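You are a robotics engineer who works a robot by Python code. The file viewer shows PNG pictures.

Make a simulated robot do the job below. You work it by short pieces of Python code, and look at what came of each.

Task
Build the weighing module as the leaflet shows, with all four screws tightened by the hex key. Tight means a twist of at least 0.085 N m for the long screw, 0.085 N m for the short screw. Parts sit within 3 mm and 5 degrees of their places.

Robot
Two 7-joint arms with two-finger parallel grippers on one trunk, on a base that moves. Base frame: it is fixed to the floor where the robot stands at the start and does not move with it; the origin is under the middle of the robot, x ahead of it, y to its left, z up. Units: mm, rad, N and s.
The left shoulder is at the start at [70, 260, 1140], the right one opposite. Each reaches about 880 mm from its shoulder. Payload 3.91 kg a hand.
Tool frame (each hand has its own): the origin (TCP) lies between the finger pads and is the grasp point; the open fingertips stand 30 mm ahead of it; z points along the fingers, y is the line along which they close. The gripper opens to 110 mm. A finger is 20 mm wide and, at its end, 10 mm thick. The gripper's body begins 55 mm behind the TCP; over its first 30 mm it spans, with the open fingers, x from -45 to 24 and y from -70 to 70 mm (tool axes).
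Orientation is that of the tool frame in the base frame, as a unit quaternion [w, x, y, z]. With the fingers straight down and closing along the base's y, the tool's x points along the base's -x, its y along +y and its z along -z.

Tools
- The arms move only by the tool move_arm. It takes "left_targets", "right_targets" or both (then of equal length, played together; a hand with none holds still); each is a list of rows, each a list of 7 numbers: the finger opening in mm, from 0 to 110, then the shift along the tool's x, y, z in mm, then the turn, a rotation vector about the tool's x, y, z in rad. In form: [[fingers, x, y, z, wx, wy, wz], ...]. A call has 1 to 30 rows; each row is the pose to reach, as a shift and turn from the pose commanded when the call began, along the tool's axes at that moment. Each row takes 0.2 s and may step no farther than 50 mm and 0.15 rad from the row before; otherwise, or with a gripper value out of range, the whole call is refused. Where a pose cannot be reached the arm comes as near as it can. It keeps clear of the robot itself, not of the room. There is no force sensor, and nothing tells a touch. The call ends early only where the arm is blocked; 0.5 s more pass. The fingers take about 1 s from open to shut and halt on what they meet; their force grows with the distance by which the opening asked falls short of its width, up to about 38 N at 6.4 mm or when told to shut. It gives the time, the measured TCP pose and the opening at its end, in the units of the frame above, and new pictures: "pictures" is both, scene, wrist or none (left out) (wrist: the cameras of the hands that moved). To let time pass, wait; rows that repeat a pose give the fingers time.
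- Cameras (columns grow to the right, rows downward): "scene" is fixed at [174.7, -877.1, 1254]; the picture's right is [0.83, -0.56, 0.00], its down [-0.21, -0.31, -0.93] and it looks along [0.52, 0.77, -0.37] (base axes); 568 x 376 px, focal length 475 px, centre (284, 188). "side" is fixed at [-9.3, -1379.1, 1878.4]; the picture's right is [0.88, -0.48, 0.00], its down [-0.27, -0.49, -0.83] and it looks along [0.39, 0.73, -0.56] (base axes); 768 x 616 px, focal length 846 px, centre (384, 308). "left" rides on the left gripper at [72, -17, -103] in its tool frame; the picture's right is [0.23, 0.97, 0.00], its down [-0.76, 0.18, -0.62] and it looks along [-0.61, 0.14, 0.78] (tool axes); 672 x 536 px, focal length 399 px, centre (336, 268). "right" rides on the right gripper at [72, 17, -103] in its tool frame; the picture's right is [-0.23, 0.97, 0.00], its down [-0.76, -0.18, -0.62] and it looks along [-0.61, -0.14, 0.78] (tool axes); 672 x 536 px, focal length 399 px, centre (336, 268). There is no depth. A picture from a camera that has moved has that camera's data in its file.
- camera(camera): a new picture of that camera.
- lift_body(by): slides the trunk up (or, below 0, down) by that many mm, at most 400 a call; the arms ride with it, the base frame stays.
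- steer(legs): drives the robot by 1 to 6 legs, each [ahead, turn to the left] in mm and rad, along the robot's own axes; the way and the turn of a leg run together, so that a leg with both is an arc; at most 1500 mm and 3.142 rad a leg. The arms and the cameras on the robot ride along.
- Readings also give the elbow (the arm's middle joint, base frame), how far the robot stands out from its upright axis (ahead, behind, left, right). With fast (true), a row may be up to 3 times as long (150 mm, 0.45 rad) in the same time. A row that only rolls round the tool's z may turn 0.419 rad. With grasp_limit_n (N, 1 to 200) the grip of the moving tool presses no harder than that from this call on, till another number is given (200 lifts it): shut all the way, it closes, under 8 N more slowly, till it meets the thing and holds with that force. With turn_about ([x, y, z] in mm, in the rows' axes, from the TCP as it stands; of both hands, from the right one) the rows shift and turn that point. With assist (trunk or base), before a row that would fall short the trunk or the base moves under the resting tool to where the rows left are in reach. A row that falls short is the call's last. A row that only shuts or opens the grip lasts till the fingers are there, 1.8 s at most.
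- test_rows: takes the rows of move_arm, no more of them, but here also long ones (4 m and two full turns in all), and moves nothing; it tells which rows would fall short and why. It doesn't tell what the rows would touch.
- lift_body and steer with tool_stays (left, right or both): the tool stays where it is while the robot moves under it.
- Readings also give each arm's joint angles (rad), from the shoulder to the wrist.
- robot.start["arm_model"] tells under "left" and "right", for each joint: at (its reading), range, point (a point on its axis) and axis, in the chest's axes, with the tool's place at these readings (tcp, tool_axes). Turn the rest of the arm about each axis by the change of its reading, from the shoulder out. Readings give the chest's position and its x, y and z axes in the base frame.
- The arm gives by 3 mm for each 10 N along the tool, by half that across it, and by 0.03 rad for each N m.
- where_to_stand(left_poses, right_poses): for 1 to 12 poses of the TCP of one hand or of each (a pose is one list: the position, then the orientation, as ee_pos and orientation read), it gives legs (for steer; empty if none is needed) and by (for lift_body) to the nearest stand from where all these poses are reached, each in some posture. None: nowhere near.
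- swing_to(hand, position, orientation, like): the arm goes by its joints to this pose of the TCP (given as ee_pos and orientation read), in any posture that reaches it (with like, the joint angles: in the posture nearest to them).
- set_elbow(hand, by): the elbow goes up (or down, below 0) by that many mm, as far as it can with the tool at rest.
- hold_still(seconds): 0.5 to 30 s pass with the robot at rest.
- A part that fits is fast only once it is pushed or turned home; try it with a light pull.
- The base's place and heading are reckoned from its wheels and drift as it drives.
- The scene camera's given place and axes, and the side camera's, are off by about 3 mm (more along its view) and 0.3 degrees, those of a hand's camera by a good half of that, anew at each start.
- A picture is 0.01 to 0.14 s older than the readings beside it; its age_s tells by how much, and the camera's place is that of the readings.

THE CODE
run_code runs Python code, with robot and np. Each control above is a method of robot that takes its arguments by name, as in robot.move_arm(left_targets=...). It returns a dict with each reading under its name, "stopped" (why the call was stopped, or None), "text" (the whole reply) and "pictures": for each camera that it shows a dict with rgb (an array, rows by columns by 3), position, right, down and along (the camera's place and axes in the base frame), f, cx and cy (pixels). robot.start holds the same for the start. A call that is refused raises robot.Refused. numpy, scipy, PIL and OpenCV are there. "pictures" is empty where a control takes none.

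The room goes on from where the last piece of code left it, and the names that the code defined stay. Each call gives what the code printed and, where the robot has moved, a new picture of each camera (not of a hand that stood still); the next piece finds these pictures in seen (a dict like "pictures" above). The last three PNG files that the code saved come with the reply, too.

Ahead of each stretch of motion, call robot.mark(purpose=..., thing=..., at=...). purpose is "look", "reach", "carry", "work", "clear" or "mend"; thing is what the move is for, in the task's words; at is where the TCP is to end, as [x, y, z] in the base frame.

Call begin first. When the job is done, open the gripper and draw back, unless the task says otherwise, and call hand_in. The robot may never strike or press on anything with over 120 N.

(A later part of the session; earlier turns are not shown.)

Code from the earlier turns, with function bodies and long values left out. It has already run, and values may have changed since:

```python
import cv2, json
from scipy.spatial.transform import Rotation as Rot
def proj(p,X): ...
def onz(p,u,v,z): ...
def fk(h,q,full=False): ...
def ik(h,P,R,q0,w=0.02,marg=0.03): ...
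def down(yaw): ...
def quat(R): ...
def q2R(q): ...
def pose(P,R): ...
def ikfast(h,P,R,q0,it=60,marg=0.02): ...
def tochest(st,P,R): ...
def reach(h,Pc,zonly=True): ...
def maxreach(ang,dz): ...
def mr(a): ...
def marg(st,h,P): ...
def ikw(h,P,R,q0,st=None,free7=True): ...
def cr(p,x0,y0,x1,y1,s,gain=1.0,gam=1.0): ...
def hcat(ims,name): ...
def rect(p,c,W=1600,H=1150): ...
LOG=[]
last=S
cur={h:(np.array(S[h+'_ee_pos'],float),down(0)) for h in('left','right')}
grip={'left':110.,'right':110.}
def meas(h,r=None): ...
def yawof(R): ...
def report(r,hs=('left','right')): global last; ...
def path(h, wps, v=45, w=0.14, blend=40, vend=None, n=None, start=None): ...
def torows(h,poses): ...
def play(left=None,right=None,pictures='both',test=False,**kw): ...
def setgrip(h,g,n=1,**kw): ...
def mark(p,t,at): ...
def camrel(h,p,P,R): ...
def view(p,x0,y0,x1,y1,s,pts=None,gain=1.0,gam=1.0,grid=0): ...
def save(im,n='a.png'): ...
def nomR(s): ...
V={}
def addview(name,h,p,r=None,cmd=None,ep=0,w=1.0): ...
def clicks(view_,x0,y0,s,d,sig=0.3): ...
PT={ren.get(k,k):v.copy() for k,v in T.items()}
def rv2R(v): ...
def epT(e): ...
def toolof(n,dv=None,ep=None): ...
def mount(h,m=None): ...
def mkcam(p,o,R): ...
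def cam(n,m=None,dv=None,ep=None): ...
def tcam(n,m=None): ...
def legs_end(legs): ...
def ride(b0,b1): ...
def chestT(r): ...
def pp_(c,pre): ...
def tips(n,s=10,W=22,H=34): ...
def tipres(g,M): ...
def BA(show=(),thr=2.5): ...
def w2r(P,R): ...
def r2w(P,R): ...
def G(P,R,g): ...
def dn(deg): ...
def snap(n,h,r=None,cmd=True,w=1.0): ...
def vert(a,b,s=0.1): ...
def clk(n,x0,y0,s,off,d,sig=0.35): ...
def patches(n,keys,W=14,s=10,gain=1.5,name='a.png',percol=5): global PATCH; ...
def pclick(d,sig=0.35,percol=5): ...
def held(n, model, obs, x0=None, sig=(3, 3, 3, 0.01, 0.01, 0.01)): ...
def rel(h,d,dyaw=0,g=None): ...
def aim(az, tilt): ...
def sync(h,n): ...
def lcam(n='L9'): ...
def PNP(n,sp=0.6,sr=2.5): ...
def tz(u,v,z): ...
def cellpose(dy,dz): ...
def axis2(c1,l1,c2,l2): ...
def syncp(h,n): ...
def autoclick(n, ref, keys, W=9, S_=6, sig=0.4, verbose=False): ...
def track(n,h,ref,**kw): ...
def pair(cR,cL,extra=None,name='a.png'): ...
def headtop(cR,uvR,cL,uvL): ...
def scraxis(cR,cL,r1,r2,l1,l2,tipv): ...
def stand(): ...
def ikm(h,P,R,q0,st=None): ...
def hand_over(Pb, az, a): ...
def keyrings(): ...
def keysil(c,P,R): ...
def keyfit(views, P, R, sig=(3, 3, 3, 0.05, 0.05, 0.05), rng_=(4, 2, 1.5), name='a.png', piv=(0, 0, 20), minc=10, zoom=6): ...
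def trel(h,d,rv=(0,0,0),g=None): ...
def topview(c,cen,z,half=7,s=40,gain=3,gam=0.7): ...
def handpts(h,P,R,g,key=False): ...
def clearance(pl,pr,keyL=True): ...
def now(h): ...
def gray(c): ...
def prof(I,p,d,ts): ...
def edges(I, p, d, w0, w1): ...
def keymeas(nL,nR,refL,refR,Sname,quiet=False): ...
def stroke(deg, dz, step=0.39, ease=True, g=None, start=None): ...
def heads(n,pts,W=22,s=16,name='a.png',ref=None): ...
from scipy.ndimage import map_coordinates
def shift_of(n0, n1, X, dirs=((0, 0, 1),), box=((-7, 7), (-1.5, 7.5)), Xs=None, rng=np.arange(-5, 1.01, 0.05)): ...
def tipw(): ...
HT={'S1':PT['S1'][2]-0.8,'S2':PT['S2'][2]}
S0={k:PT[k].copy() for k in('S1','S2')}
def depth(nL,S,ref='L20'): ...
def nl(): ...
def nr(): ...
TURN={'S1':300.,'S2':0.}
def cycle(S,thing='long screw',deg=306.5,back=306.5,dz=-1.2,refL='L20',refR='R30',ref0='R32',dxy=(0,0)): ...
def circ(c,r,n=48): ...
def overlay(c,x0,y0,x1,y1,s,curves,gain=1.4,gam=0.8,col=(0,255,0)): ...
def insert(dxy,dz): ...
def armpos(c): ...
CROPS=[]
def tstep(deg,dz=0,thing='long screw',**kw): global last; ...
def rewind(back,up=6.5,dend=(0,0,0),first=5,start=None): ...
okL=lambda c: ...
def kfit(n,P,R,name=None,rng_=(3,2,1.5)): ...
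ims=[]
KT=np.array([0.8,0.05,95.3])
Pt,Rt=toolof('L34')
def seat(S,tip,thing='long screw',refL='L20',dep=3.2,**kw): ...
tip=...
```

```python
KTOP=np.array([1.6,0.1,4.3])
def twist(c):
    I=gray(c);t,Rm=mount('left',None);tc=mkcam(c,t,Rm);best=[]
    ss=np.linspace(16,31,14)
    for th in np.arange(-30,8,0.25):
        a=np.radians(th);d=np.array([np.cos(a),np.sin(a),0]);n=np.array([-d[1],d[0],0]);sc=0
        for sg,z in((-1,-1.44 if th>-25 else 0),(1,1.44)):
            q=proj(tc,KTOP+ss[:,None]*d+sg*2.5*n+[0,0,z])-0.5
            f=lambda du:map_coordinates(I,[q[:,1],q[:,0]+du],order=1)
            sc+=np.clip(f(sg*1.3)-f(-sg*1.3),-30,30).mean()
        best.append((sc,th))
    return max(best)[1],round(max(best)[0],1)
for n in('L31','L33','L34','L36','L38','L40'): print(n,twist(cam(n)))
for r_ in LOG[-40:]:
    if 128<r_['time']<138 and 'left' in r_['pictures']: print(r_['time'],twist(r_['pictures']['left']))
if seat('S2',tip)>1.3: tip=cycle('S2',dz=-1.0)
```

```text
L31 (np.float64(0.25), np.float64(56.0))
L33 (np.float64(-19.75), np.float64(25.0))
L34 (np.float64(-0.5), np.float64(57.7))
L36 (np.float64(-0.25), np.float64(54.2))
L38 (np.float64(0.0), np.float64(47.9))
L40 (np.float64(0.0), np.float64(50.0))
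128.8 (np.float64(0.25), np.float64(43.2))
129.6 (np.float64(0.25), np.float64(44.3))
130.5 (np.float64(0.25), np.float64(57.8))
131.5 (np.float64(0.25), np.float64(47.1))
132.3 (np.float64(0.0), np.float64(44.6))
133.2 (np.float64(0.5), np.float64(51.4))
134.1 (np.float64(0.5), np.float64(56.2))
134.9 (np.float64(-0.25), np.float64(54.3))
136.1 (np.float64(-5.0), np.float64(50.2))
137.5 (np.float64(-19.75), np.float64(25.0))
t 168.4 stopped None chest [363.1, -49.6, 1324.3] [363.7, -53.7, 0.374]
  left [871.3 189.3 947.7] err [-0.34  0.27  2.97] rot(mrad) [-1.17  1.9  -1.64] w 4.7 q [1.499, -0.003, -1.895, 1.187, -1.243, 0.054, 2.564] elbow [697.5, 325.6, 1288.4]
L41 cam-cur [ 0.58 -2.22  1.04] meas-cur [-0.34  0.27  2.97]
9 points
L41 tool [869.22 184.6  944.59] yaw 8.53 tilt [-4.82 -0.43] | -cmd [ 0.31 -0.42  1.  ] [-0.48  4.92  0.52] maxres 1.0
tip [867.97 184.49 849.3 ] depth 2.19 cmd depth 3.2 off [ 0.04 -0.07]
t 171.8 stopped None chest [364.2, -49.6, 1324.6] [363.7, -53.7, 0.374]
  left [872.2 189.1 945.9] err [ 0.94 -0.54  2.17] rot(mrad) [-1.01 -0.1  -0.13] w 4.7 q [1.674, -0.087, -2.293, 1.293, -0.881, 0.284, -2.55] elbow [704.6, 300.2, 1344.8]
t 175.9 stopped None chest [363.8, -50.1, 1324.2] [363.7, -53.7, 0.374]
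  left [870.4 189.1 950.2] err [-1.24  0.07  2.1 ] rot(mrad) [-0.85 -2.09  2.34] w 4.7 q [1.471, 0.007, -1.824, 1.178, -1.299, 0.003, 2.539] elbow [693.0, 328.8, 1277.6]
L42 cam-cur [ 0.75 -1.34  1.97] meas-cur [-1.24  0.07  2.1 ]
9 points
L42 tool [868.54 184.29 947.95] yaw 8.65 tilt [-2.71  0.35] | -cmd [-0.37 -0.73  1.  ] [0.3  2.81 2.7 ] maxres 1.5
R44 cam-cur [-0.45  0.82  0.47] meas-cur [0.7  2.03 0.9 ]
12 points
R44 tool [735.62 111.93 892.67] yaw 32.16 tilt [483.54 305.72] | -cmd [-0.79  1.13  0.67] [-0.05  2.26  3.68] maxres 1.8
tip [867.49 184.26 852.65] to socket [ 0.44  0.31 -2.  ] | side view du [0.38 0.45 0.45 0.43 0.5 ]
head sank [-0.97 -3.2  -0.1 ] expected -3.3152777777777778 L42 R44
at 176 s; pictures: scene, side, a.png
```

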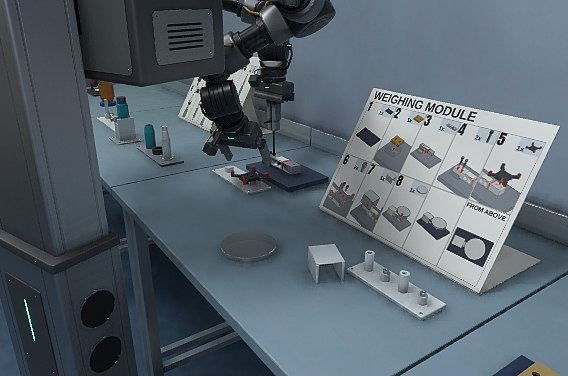

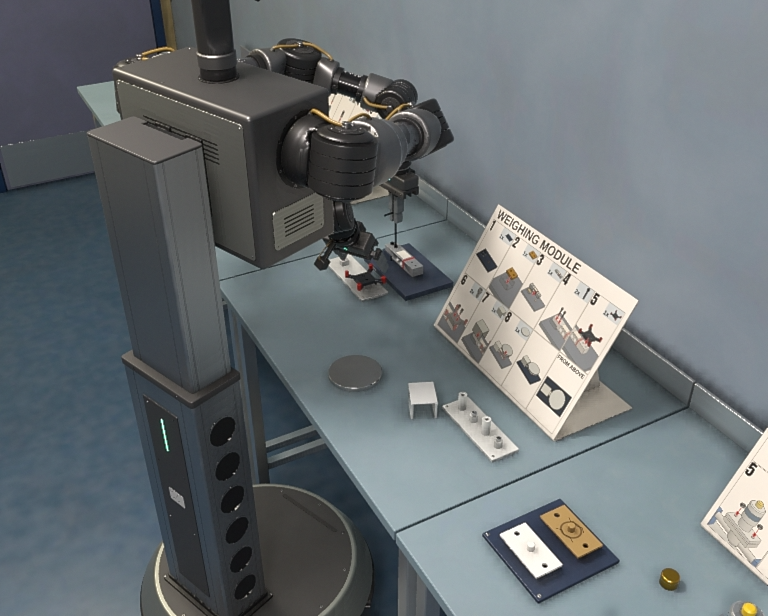

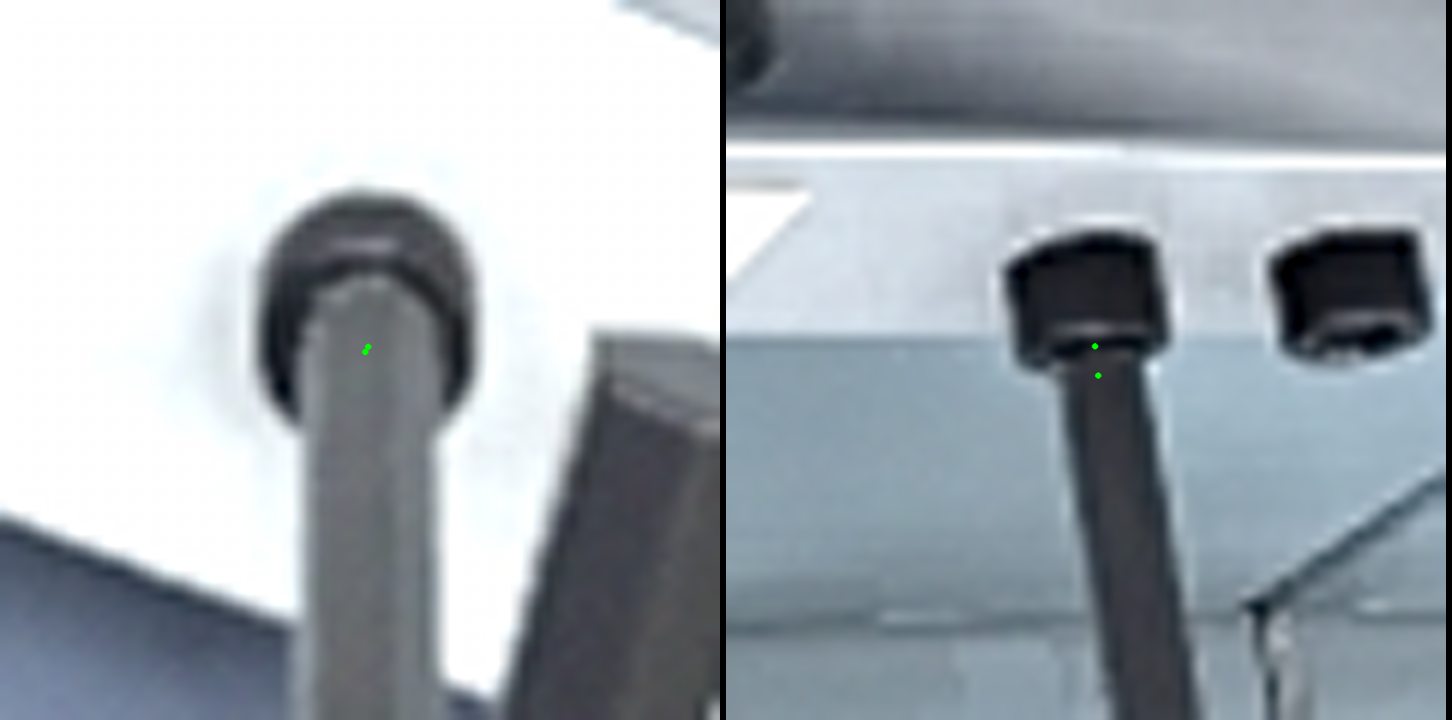

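```python
KT=np.array([1.0,0.22,95.3]);Pt,Rt=toolof('L42');tip=Pt+Rt@KT;print(PT['S2']-tip)
def final(first,thing='long screw',mx=322):
    CROPS.clear();tot=first;w0=w=tstep(first,-first/360,thing=thing,grasp_limit_n=22);tw=twist(last['pictures']['left'])[0];print('  twist',tw)
    while w<5.5 and tw>-10 and not last['stopped']:
        d=24 if tw>-0.6 else (16 if tw>-3.5 else 9)
        if tot+d>mx: print('out of range');break
        w=tstep(d,-0.03,thing=thing);tot+=d;tw=twist(last['pictures']['left'])[0];print('  total',tot,'twist',tw)
    hcat(CROPS[-6:],'a.png');return tot,tw,w
if seat('S2',tip)>1.3: res=final(240)
```

```text
[ 0.66  0.17 -2.  ]
t 177.1 stopped None chest [363.4, -51.0, 1322.1] [363.7, -53.7, 0.374]
  left [871.4 187.5 946. ] err [-0.8  -1.68  2.1 ] rot(mrad) [-1.01 -0.1   0.35] w 4.7 q [1.489, 0.002, -1.862, 1.183, -1.271, 0.033, 2.552] elbow [695.2, 327.6, 1282.9]
L43 cam-cur [ 1.   -0.05  1.78] meas-cur [-0.8  -1.68  2.1 ]
9 points
L43 tool [869.33 184.91 945.07] yaw 8.52 tilt [-3.93 -1.66] | -cmd [-0.14 -0.25  2.32] [-1.72  4.03  0.35] maxres 1.9
tip [867.94 184.83 849.78] depth 0.88 cmd depth 3.2 off [0.01 0.26]
at 177 s; pictures: scene, left, side
```

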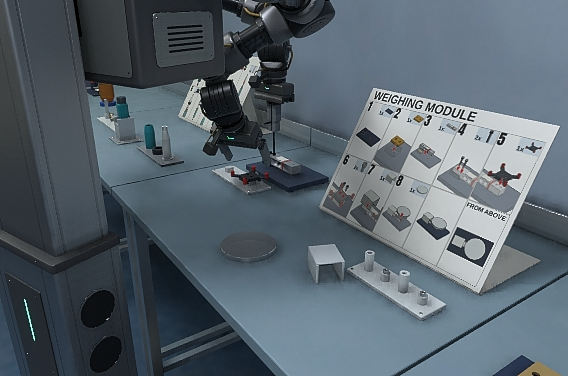

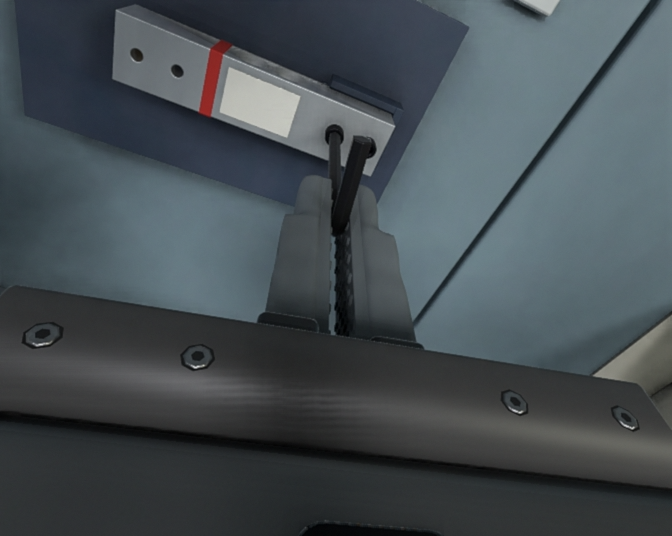

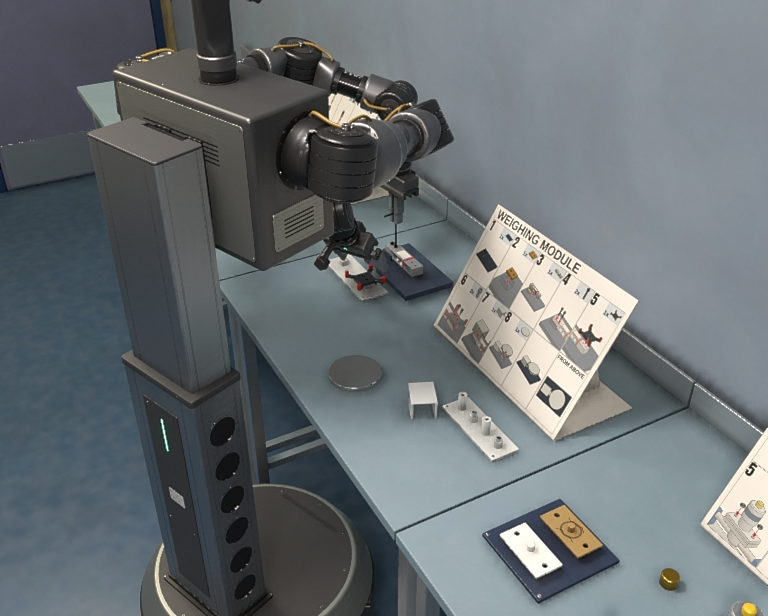

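```python
b=nr();track(b,'right','R30')
ims=[]
for n in('L42','L43','L41'): ims.append(view(cam(n),322,120,348,150,16,None,gain=2.6,gam=0.8))
hcat(ims,'a.png')
ims=[]
for n in('R44',b):
    c=cam(n);p=proj(c,PT['S2']);x0,y0=(p-[14,14]).astype(int);ims.append(view(c,x0,y0,x0+28,y0+28,18,None,gain=2.2,gam=0.8))
hcat(ims,'b.png')
```

```text
R45 cam-cur [-0.44  0.91  0.46] meas-cur [0.8  2.13 1.  ]
12 points
R45 tool [735.67 112.06 892.79] yaw 32.13 tilt [483.24 305.13] | -cmd [-0.74  1.26  0.79] [-0.45  2.82  3.15] maxres 1.6
at 177 s; pictures: a.png, b.png
```

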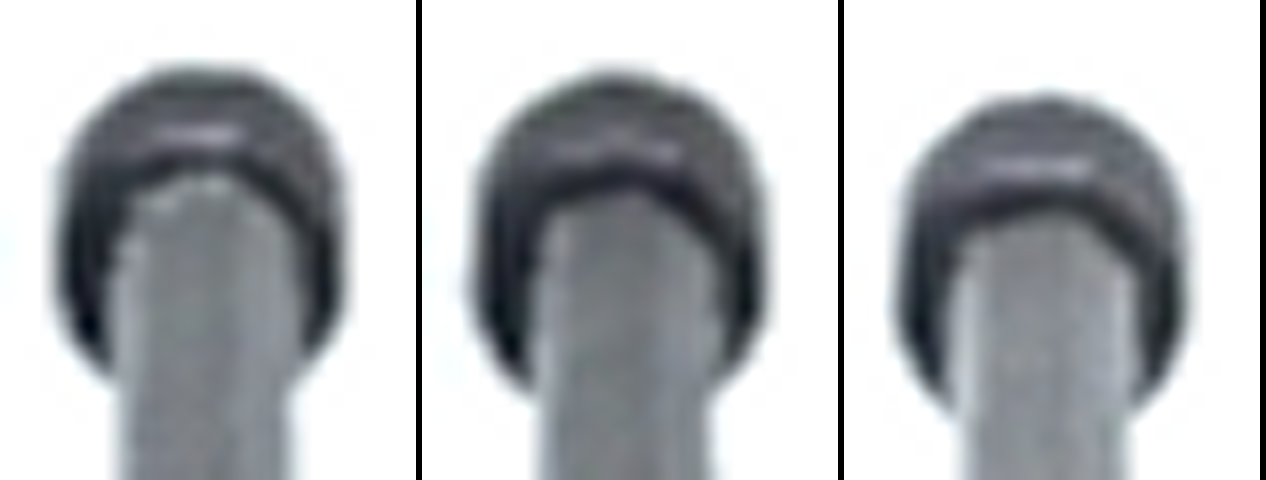

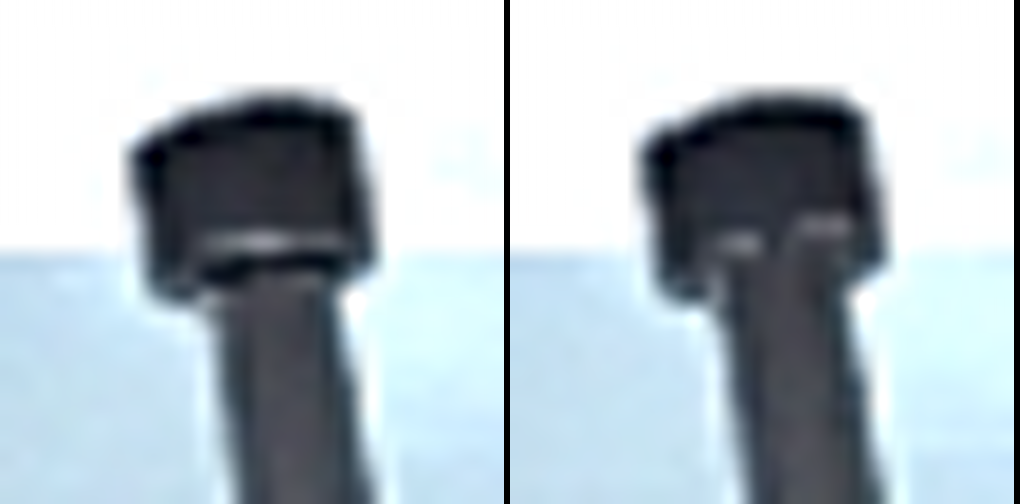

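```python
def tstep(deg,dz=0,thing='long screw',push=0,**kw):
    global last
    pre=[rel('left',[0,0,-push])] if push else []
    rows=pre+stroke(deg,dz,start=pre[0][:2] if pre else None);mark('work',thing,rows[-1][0])
    r=robot.move_arm(left_targets=torows('left',rows),pictures='wrist',**kw)
    cur['left']=(rows[-1][0].copy(),rows[-1][1].copy());last=r;LOG.append(r)
    c=r['pictures']['left'];P,R=meas('left',r);e=Rot.from_matrix(R@cur['left'][1].T).as_rotvec()*1000
    CROPS.append(view(c,305,115,395,255,3,None,gain=2.2,gam=0.8))
    print('t',r['time'],r['stopped'],'yaw',round(tipw()[1],1),'w',r['left_gripper_width'],'err',P-cur['left'][0],'rot',e,'j7',r['left_joint angles'][6])
    return r['left_gripper_width']
def final(first,thing='long screw',mx=322,push=0):
    CROPS.clear();tot=first;w0=w=tstep(first,-first/360,thing=thing,push=push,grasp_limit_n=22);tw=twist(last['pictures']['left'])[0];print('  twist',tw)
    while w<5.5 and tw>-10 and not last['stopped']:
        d=24 if tw>-0.6 else (16 if tw>-3.5 else 9)
        if tot+d>mx: print('out of range');break
        w=tstep(d,-0.03,thing=thing);tot+=d;tw=twist(last['pictures']['left'])[0];print('  total',tot,'twist',tw)
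    hcat(CROPS[-6:],'a.png');return tot,tw,w
res=final(240,push=1.0)
```

```text
t 180.1 None yaw 128.5 w 4.7 err [ 0.17 -0.36  2.37] rot [-5.56  4.29 -6.38] j7 -1.45
  twist 0.25
t 181.0 None yaw 104.5 w 4.7 err [-0.24 -0.77  2.4 ] rot [-1.74  5.51  0.47] j7 -1.847
  total 264 twist -0.75
t 181.8 None yaw 88.5 w 5.0 err [-0.32 -0.64  2.33] rot [-5.21  4.18  1.76] j7 -2.115
  total 280 twist -5.25
t 182.7 None yaw 79.5 w 5.3 err [-0.77  0.61  2.26] rot [-11.78   6.53   4.48] j7 -2.293
  total 289 twist -9.5
t 183.7 None yaw 70.5 w 6.6 err [-1.22  0.28  2.29] rot [-0.07  5.48  1.9 ] j7 -2.426
  total 298 twist -15.5
at 184 s; pictures: scene, left, side, a.png
```

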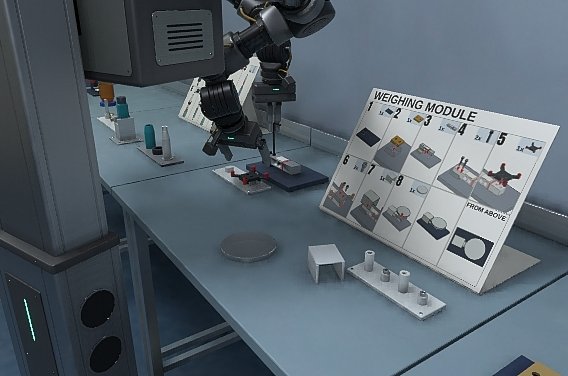

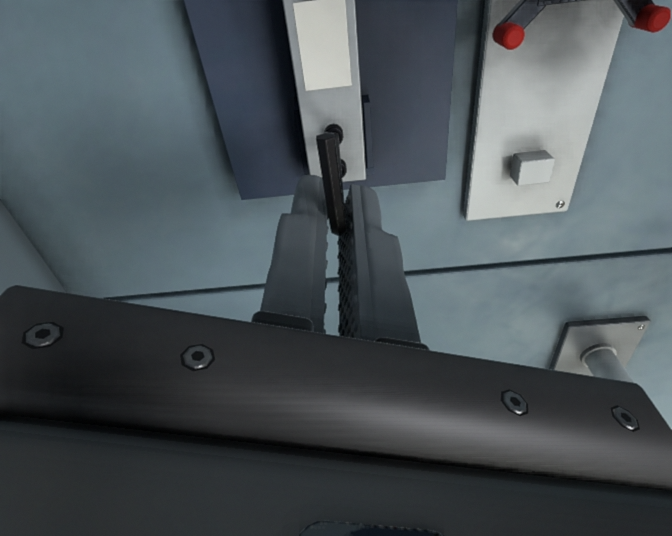

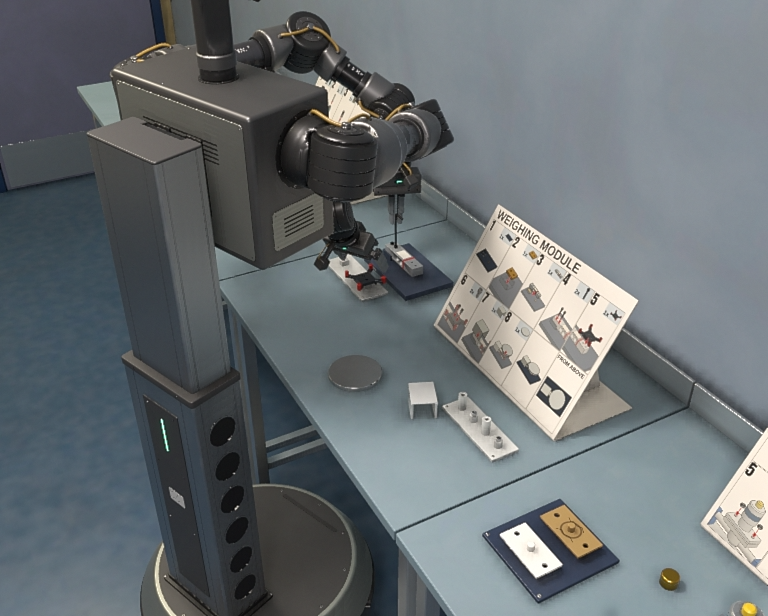

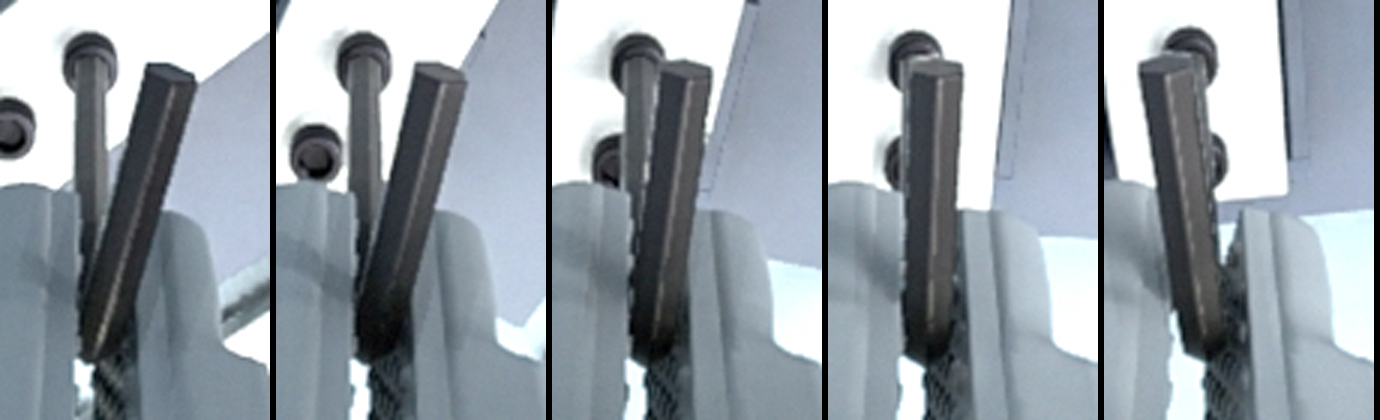

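```python
HT['S2']=S0['S2'][2]-4.0;PT['S2'][2]=HT['S2']
c=cam('R45')
save(view(c,220,0,490,200,5.5,None,gain=2.6,gam=0.75),'a.png')
print({k:PT[k] for k in('sp1','sp2','sp3','sp4','sph1','sph2','stop','rack c','rack hole','rack h2')})
out=[]
for n in V:
    c=cam(n);X=(PT['sph1']+PT['sph2'])/2;d=X-c['position']
    if d@np.array(c['along'])>0:
        p=proj(c,X);H_,W_=c['rgb'].shape[:2]
        if 0<p[0]<W_ and 0<p[1]<(H_ if V[n]['h'] in('scene','side') else 330): out.append((n,int(np.linalg.norm(d)),int(np.degrees(np.arctan2(d[1],d[0]))),int(np.degrees(np.arcsin(-d[2]/np.linalg.norm(d))))))
print(out)
```

```text
{'sp1': array([718.44,  88.94, 838.19]), 'sp2': array([718.37, 152.1 , 838.23]), 'sp3': array([781.94, 152.27, 838.03]), 'sp4': array([781.87,  88.93, 838.19]), 'sph1': array([750.26, 111.44, 828.24]), 'sph2': array([750.24, 129.38, 828.17]), 'stop': array([868.14,  96.94, 822.51]), 'rack c': array([ 742.44, -503.48,  806.13]), 'rack hole': array([ 689.33, -497.39,  807.77]), 'rack h2': array([ 688.62, -341.6 ,  807.78])}
[('sc', 1228, 60, 20), ('sd', 1986, 63, 31), ('L0', 419, 4, 54), ('L1', 585, 4, 65), ('L3', 300, -87, 55), ('L5', 226, -124, 38), ('L6', 221, -125, 37), ('L7', 221, -125, 37), ('L8', 199, -130, 38), ('R5', 231, -140, 41), ('L9', 282, -50, 27), ('R6', 227, -139, 39), ('R7', 224, -139, 38), ('R8', 223, -137, 36), ('R9', 224, -137, 36), ('R10', 254, -142, 49), ('L10', 283, -50, 27), ('R13', 282, -131, 42), ('L11', 282, -50, 27), ('R14', 277, -130, 42), ('L12', 282, -50, 27), ('R15', 273, -130, 41), ('R17', 266, -133, 43), ('L13', 283, -50, 27), ('R19', 274, -133, 45), ('L14', 282, -50, 27), ('R20', 267, -134, 44), ('L15', 283, -50, 27), ('R21', 263, -134, 43), ('R22', 247, -134, 39), ('R23', 262, -134, 44), ('L16', 283, -50, 27), ('R27', 301, 110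, 67), ('L17', 306, -33, 72), ('L18', 267, -15, 74), ('R28', 301, 110, 67), ('L19', 266, -15, 74), ('R29', 322, 109, 65), ('R30', 176, 24, 38), ('R31', 176, 25, 38), ('R32', 176, 25, 38), ('R33', 176, 25, 38), ('L23', 308, -141, 45), ('R34', 176, 25, 38), ('R35', 176, 25, 38), ('R36', 176, 25, 38), ('R37', 176, 25, 38), ('R38', 176, 25, 38), ('R39', 176, 25, 38), ('R40', 176, 25, 38), ('R41', 176, 25, 38), ('R42', 176, 25, 38), ('R43', 176, 25, 38), ('R44', 176, 25, 38), ('R45', 176, 25, 38)]
at 184 s; pictures: a.png
```

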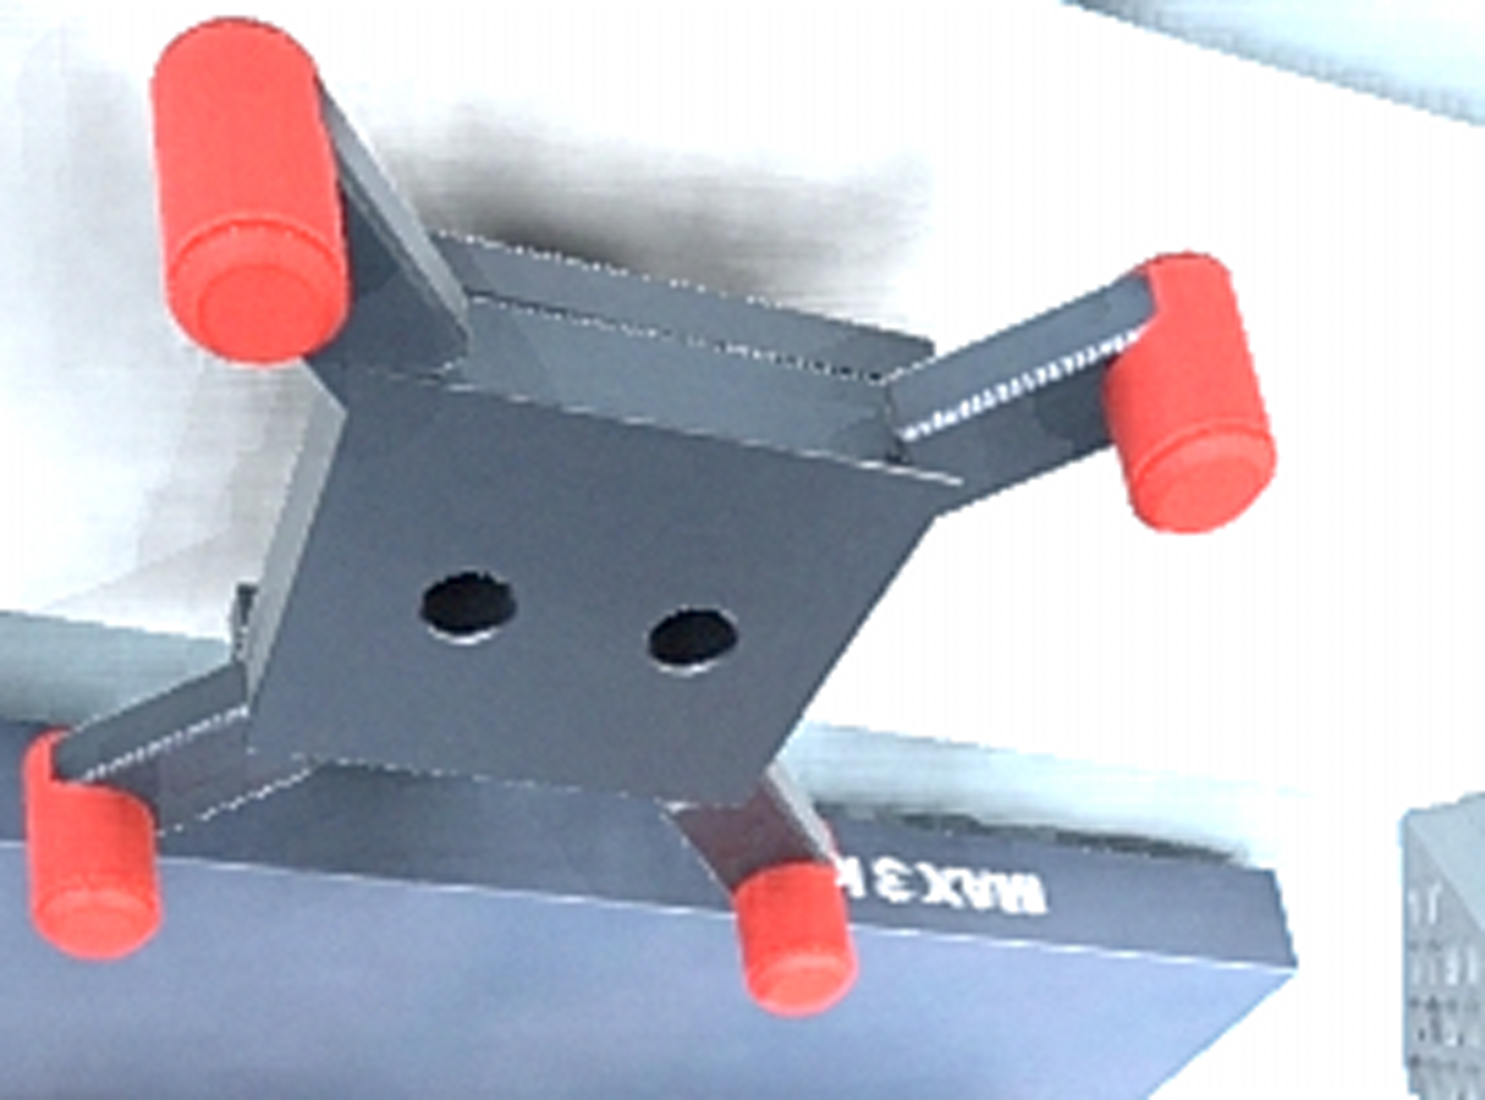

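```python
X=(PT['sph1']+PT['sph2'])/2-[0,0,5];ims=[];OFF={}
for n,W in(('L8',70),('L9',50),('L3',50)):
    c=cam(n);p=proj(c,X);x0,y0=np.maximum((p-[W,W]).astype(int),0);s=600/(2*W);OFF[n]=(x0,y0,s)
    ims.append(view(c,x0,y0,x0+2*W,y0+2*W,s,None,gain=2.8,gam=0.75))
hcat(ims,'a.png');print(OFF)
c=cam('R45');f=lambda u,v:(220+u/5.5,v/5.5)
for nm,uv in(('top NL',(345,412)),('top N+y',(962,483)),('top F+y',(738,803)),('top F-y',(252,750)),('h1',(468,607)),('h2',(692,641)),('edge',(520,392))):
    print(nm,onz(c,*f(*uv),828.2))
```

```text
{'L8': (np.int64(0), np.int64(175), 4.285714285714286), 'L9': (np.int64(84), np.int64(78), 6.0), 'L3': (np.int64(245), np.int64(182), 6.0)}
top NL [734.54  98.49 828.2 ]
top N+y [730.79 142.4  828.2 ]
top F+y [769.38 141.88 828.2 ]
top F-y [770.14  99.79 828.2 ]
h1 [750.59 111.74 828.2 ]
h2 [750.6  129.73 828.2 ]
edge [730.27 109.07 828.2 ]
at 184 s; pictures: a.png
```

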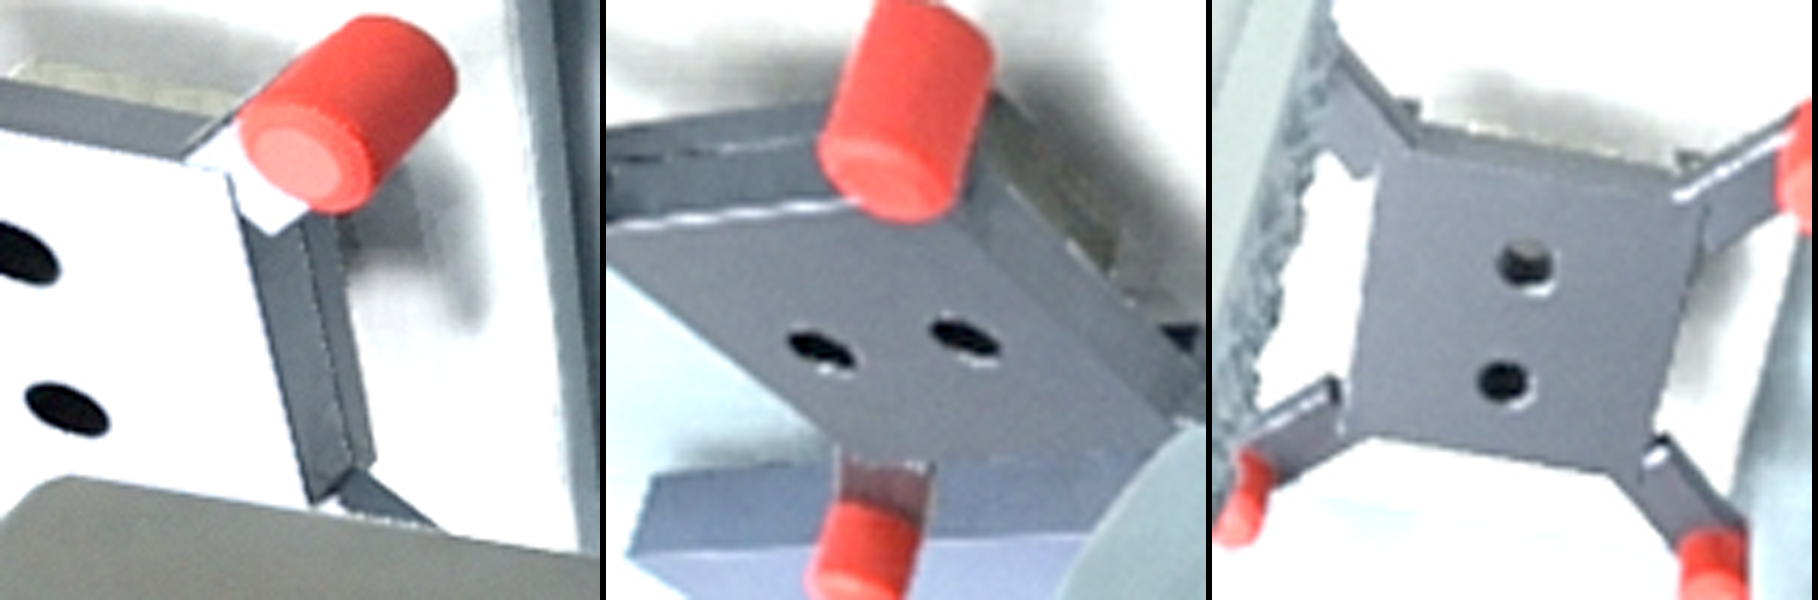

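```python
def box(x0,x1,y0,y1,z0,z1):
    r=lambda z:np.array([[x0,y0,z],[x1,y0,z],[x1,y1,z],[x0,y1,z],[x0,y0,z]],float)
    return [r(z0),r(z1)]+[np.array([[x,y,z0],[x,y,z1]],float) for x in(x0,x1) for y in(y0,y1)]
SPC=(PT['sph1']+PT['sph2'])/2
def spmodel(hx=20,hy=22,th=8,li=16,ld=6):
    m=box(-hx,hx,-hy,hy,-th,0)+box(-hx,-li,-hy,hy,-th-ld,-th)+box(li,hx,-hy,hy,-th-ld,-th)+[circ([0,y,0],3.3) for y in(-9,9)]
    m+=[circ([x,y,z],5) for x in(-31.8,31.8) for y in(-31.8,31.8) for z in(-8,9)]
    return m
M=spmodel()
ims=[]
for n,W in(('L3',42),('L9',42),('R45',75)):
    c=cam(n);p=proj(c,SPC-[0,0,6]);x0,y0=np.maximum((p-[W,W]).astype(int),0);s=640/(2*W)
    ims.append(overlay(c,x0,y0,x0+2*W,y0+2*W,s,[m+SPC for m in M],gain=2.6,gam=0.75))
hcat(ims,'a.png')
c=cam('L3');p=proj(c,SPC+[0,22,-10]);x0,y0=(p-[36,14]).astype(int)
save(overlay(c,x0,y0,x0+72,y0+28,20,[m+SPC for m in M],gain=2.0,gam=0.75),'b.png')
```

```text
at 184 s; pictures: a.png, b.png
```

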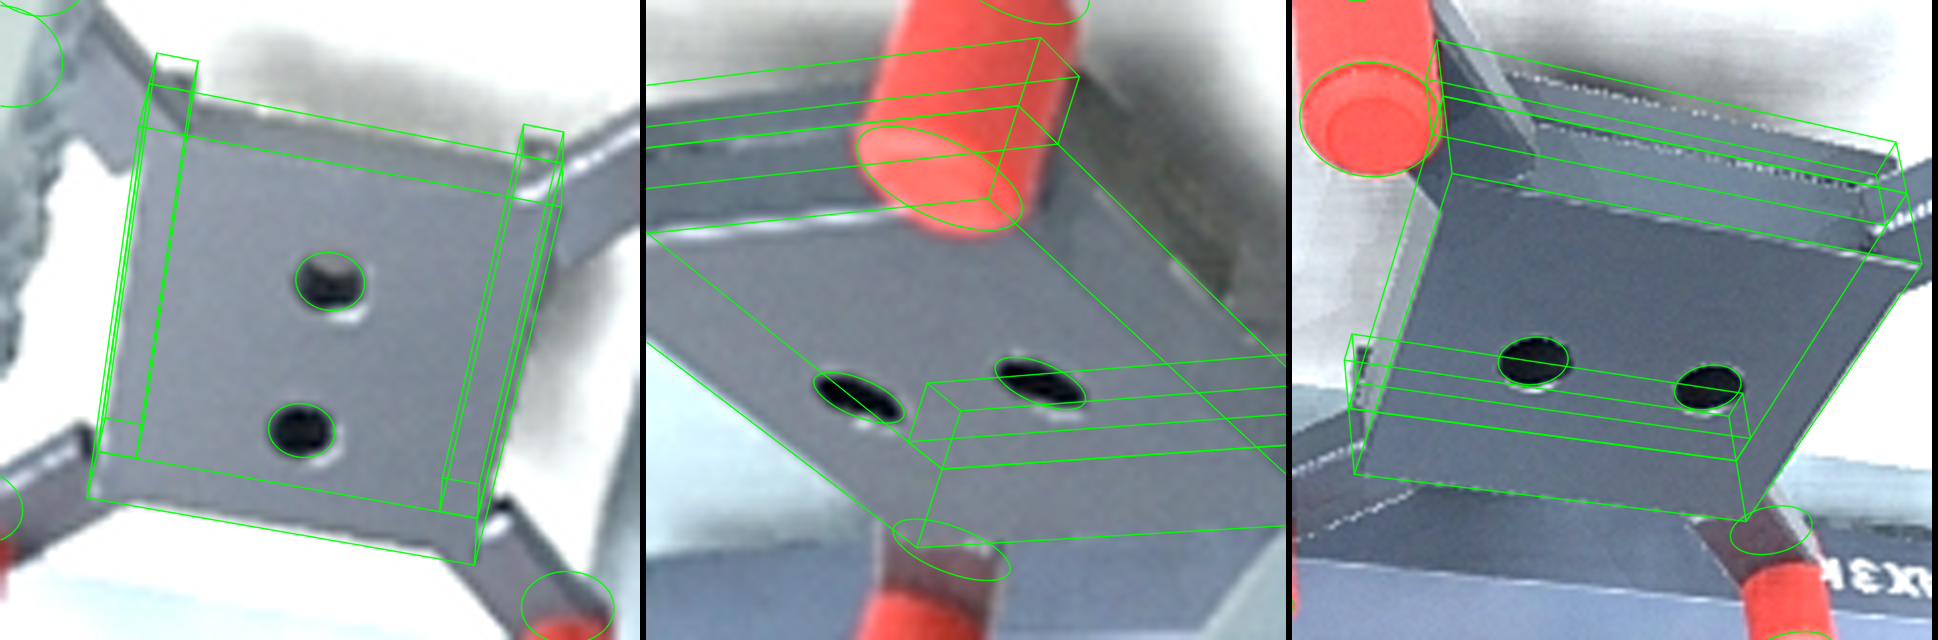

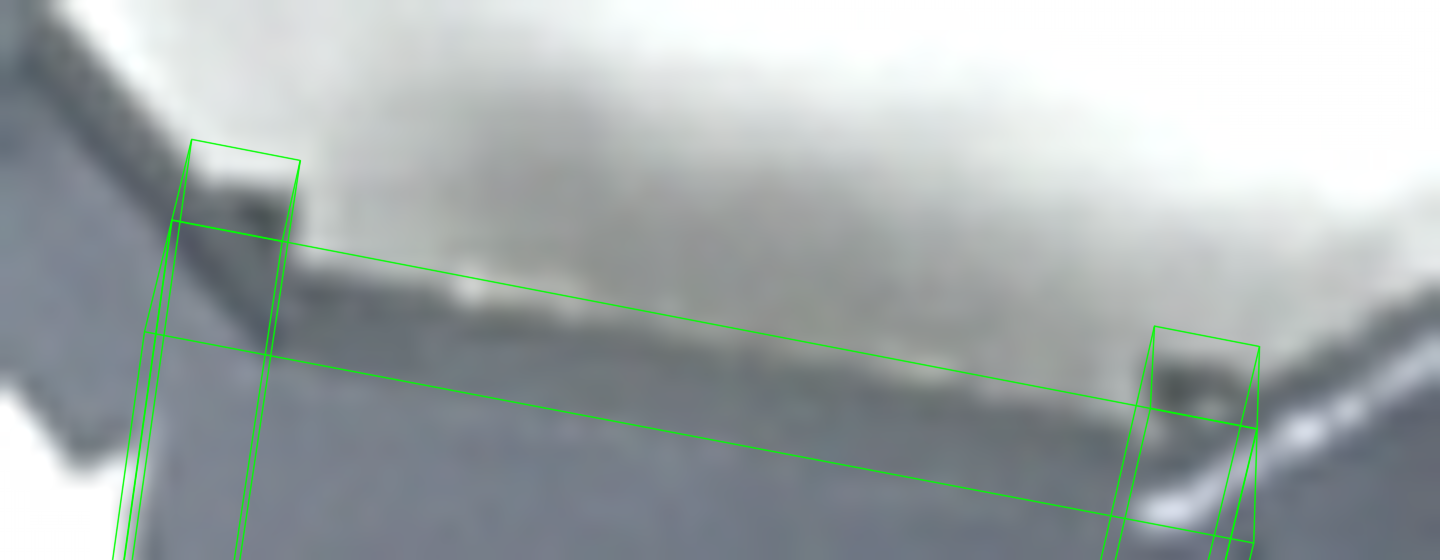

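```python
for n in('R13','R21','R27','R29','R30'):
    P,R=toolof(n);print(n,P,round(yawof(R),1),[r_['right_joint angles'] for r_ in LOG if 'right' in r_['pictures'] and r_['pictures']['right'] is V[n]['p']])
snap('L44','left')
c=cam('L44');print('post plate',onz(c,565,322,806),onz(c,648,318,806),onz(c,598,350,806))
c=cam('R45');f=lambda u,v:(220+u/5.5,v/5.5)
for nm,uv in(('armroot-y',(467,345)),('armroot+y',(900,437))): print(nm,[onz(c,*f(*uv),z) for z in(827,826,825)])
def gridov(c,x0,y0,x1,y1,s,gain=1.2):
    cs=[np.array([[x,200,800],[x,700,800.]]) for x in(600,700,800,900)]+[np.array([[600,y,800],[900,y,800.]]) for y in(200,300,400,500,600,700)]
    return overlay(c,x0,y0,x1,y1,s,cs,gain=gain,gam=0.9)
hcat([gridov(cam('sc'),130,30,340,200,3.5),gridov(cam('sd'),230,120,460,310,3.1)],'a.png')
```

```text
R13 [871.98 202.24 913.87] -90.4 [[1.445, -0.34, -2.124, 0.73, -1.126, 0.286, -1.6]]
R21 [869.09 184.7  902.92] -89.9 [[1.422, -0.267, -2.044, 0.829, -1.15, 0.176, -1.611]]
R27 [770.75  33.52 980.21] -80.2 [[1.176, 0.719, -1.676, 2.142, -0.571, -0.325, -1.88]]
R29 [775.18  12.55 994.05] -80.4 [[1.199, 0.785, -1.665, 2.187, -0.59, -0.293, -1.873]]
R30 [735.85 112.61 893.19] 31.7 [[1.388, -0.25, -2.206, 1.869, -1.342, -0.899, -2.637]]
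L44 cam-cur [-1.21 -1.07  2.74] meas-cur [-1.22  0.28  2.29]
post plate [690.18 382.16 806.  ] [620.88 385.07 806.  ] [650.81 423.71 806.  ]
armroot-y [array([728.54, 105.07, 827.  ]), array([729.47, 105.46, 826.  ]), array([730.4 , 105.86, 825.  ])]
armroot+y [array([729.02, 136.69, 827.  ]), array([729.96, 137.37, 826.  ]), array([730.9 , 138.05, 825.  ])]
at 184 s; pictures: a.png
```

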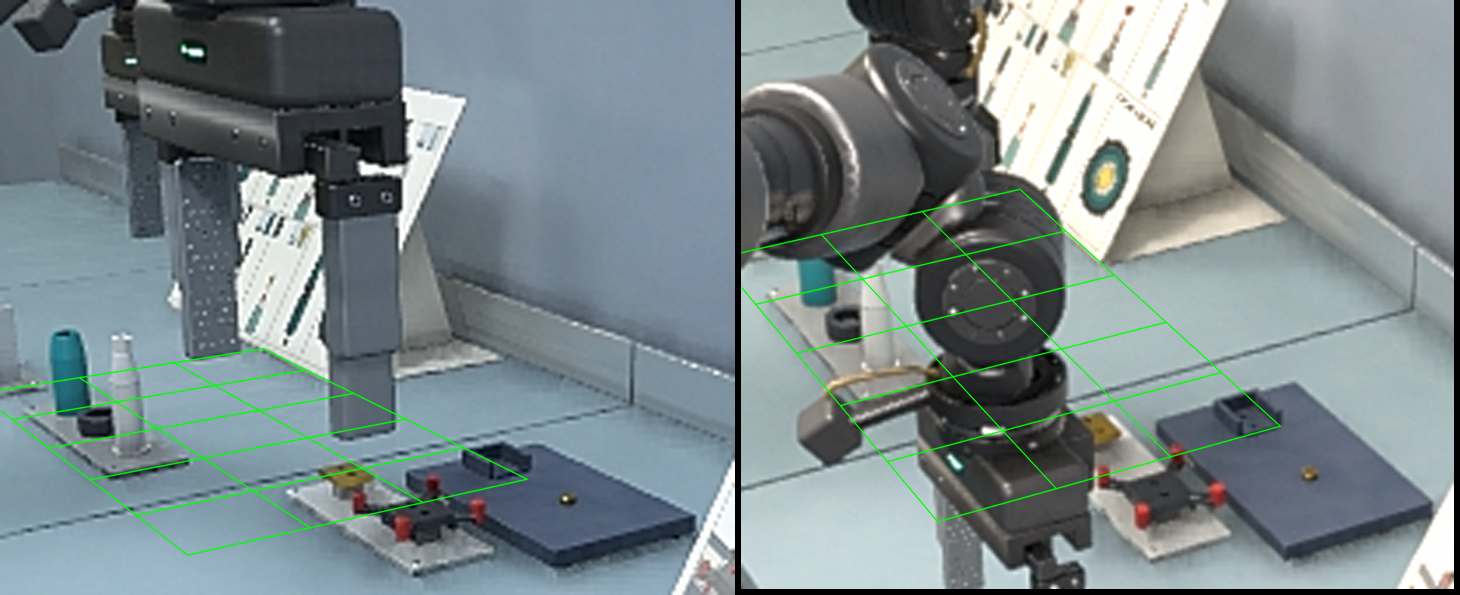

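```python
def Ltip(tipw_,yaw):
    R=dn(yaw);return G(np.array(tipw_,float)-R@KT,R,grip['left'])
def rollrows(start,deg,first=0.85):
    P0,R0=start[:2];a=np.radians(deg);n=int(np.ceil(abs(a)/0.405+0.9));sp=np.ones(n);sp[0]=first;sp[-1]=0.45;sp[-2]=0.85
    return [(P0,R0@rv2R(np.array([0,0,a*u])),grip['left']) for u in np.cumsum(sp)/sp.sum()]
t,y=tipw();print(t,y)
pl=stroke(-16,0,step=0.15,ease=False)
P_,R_=pl[-1][:2];tp=P_+R_@KT
for up,a in((4,6),(14,7)):
    R=R_@rv2R(np.array([0,0,-np.radians(a)]));pl.append((tp+[0,0,up]-R@KT,R,0))
y1=yawof(r2w(*pl[-1][:2])[1]);print(y1)
pl+=path('left',[Ltip([866,200,880],y1+8),Ltip([845,345,900],y1+35)],v=42,start=pl[-1][:2],n=6)
pl+=rollrows(pl[-1],-(360-10-(y1+35)))
print('left rows',len(pl),yawof(r2w(*pl[-1][:2])[1]))
ROFF=np.array([-0.5,2.0,0.7])
SPG=np.array([750.35,120.55,848.5])
pr=[now('right')]*4+path('right',[G([745,114,900],dn(-62),62),G(SPG+[0,0,32]-ROFF,dn(-90),56),G(SPG-ROFF,dn(-90),56)],v=22,w=0.142,blend=14)
print('right rows',len(pr),clearance(pl,pr))
q=np.array(last['right_joint angles']);
for p,R,g in pr[4::3]:
    q,e,el=ikw('right',p,R,q,stand());Pw,Rw=r2w(p,R);print(np.round(q,2),e,'tips z',np.round([(Pw+Rw@[0,s*(g/2+10),30])[2] for s in(-1,1)],0))
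```

```text
[868.46 185.24 845.67] 70.49753389779406
93.49753386701363
left rows 21 -10.000000000000028
right rows 23 [103, 99, 98, 101, 104, 106, 114, 129, 142, 146, 138, 132, 130, 134, 146, 130, 108, 98, 96, 95, 101, 111, 115]
[ 1.38 -0.24 -2.19  1.85 -1.36 -0.87 -2.58] 0.0 tips z [866. 869.]
[ 1.37 -0.23 -2.08  1.77 -1.41 -0.69 -2.31] 0.0004 tips z [862. 873.]
[ 1.36 -0.18 -1.98  1.69 -1.42 -0.52 -2.09] 0.0002 tips z [861. 874.]
[ 1.33 -0.12 -1.87  1.61 -1.41 -0.38 -1.88] 0.0001 tips z [864. 873.]
[ 1.29 -0.05 -1.76  1.55 -1.39 -0.28 -1.66] 0.0002 tips z [869. 869.]
[ 1.24 -0.05 -1.73  1.48 -1.39 -0.32 -1.32] 0.0 tips z [853. 853.]
[ 1.18 -0.06 -1.76  1.39 -1.33 -0.36 -1.34] 0.0 tips z [818. 818.]
at 184 s; pictures: none, as the robot has not moved
```

```python
mark('reach','spider',pr[-1][0])
r=play(left=pl,right=pr,pictures='wrist')
snap('R46','right');c=cam('R46')
keys=['sph1','sph2','sp1','sp2','sp3','sp4','C c1','C c2','C h1','C h2','base c1','base c2','base c3','base c4']
keys=[k for k in keys if 10<proj(c,PT[k])[0]<660 and 10<proj(c,PT[k])[1]<380];print(keys)
save(overlay(c,180,100,500,340,4,[m+SPC for m in spmodel(19.5,21,8,15.6,5)],gain=2,gam=0.8),'a.png')
```

```text
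t 189.0 stopped None chest [363.4, -49.9, 1323.9] [363.7, -53.7, 0.374]
  left [845.9 350.  997.9] err [-0.19  0.31  1.3 ] rot(mrad) [-0.95 -0.2  -5.22] w 4.7 q [1.627, 0.333, -1.934, 1.34, -1.246, 0.129, 2.044] elbow [639.9, 441.7, 1334.9]
  right [753.1 123.2 849.8] err [-0.96  1.43  0.9 ] rot(mrad) [1.87 2.64 1.  ] w 55.6 q [1.295, -0.098, -1.97, 1.429, -1.162, -0.22, -1.241] elbow [832.5, -75.9, 1211.3]
R46 cam-cur [0.59 1.49 0.89] meas-cur [-0.96  1.43  0.9 ]
['sph1', 'sph2', 'sp1', 'sp2', 'sp3', 'sp4', 'C c2', 'base c1']
at 189 s; pictures: scene, right, left, side, a.png
```

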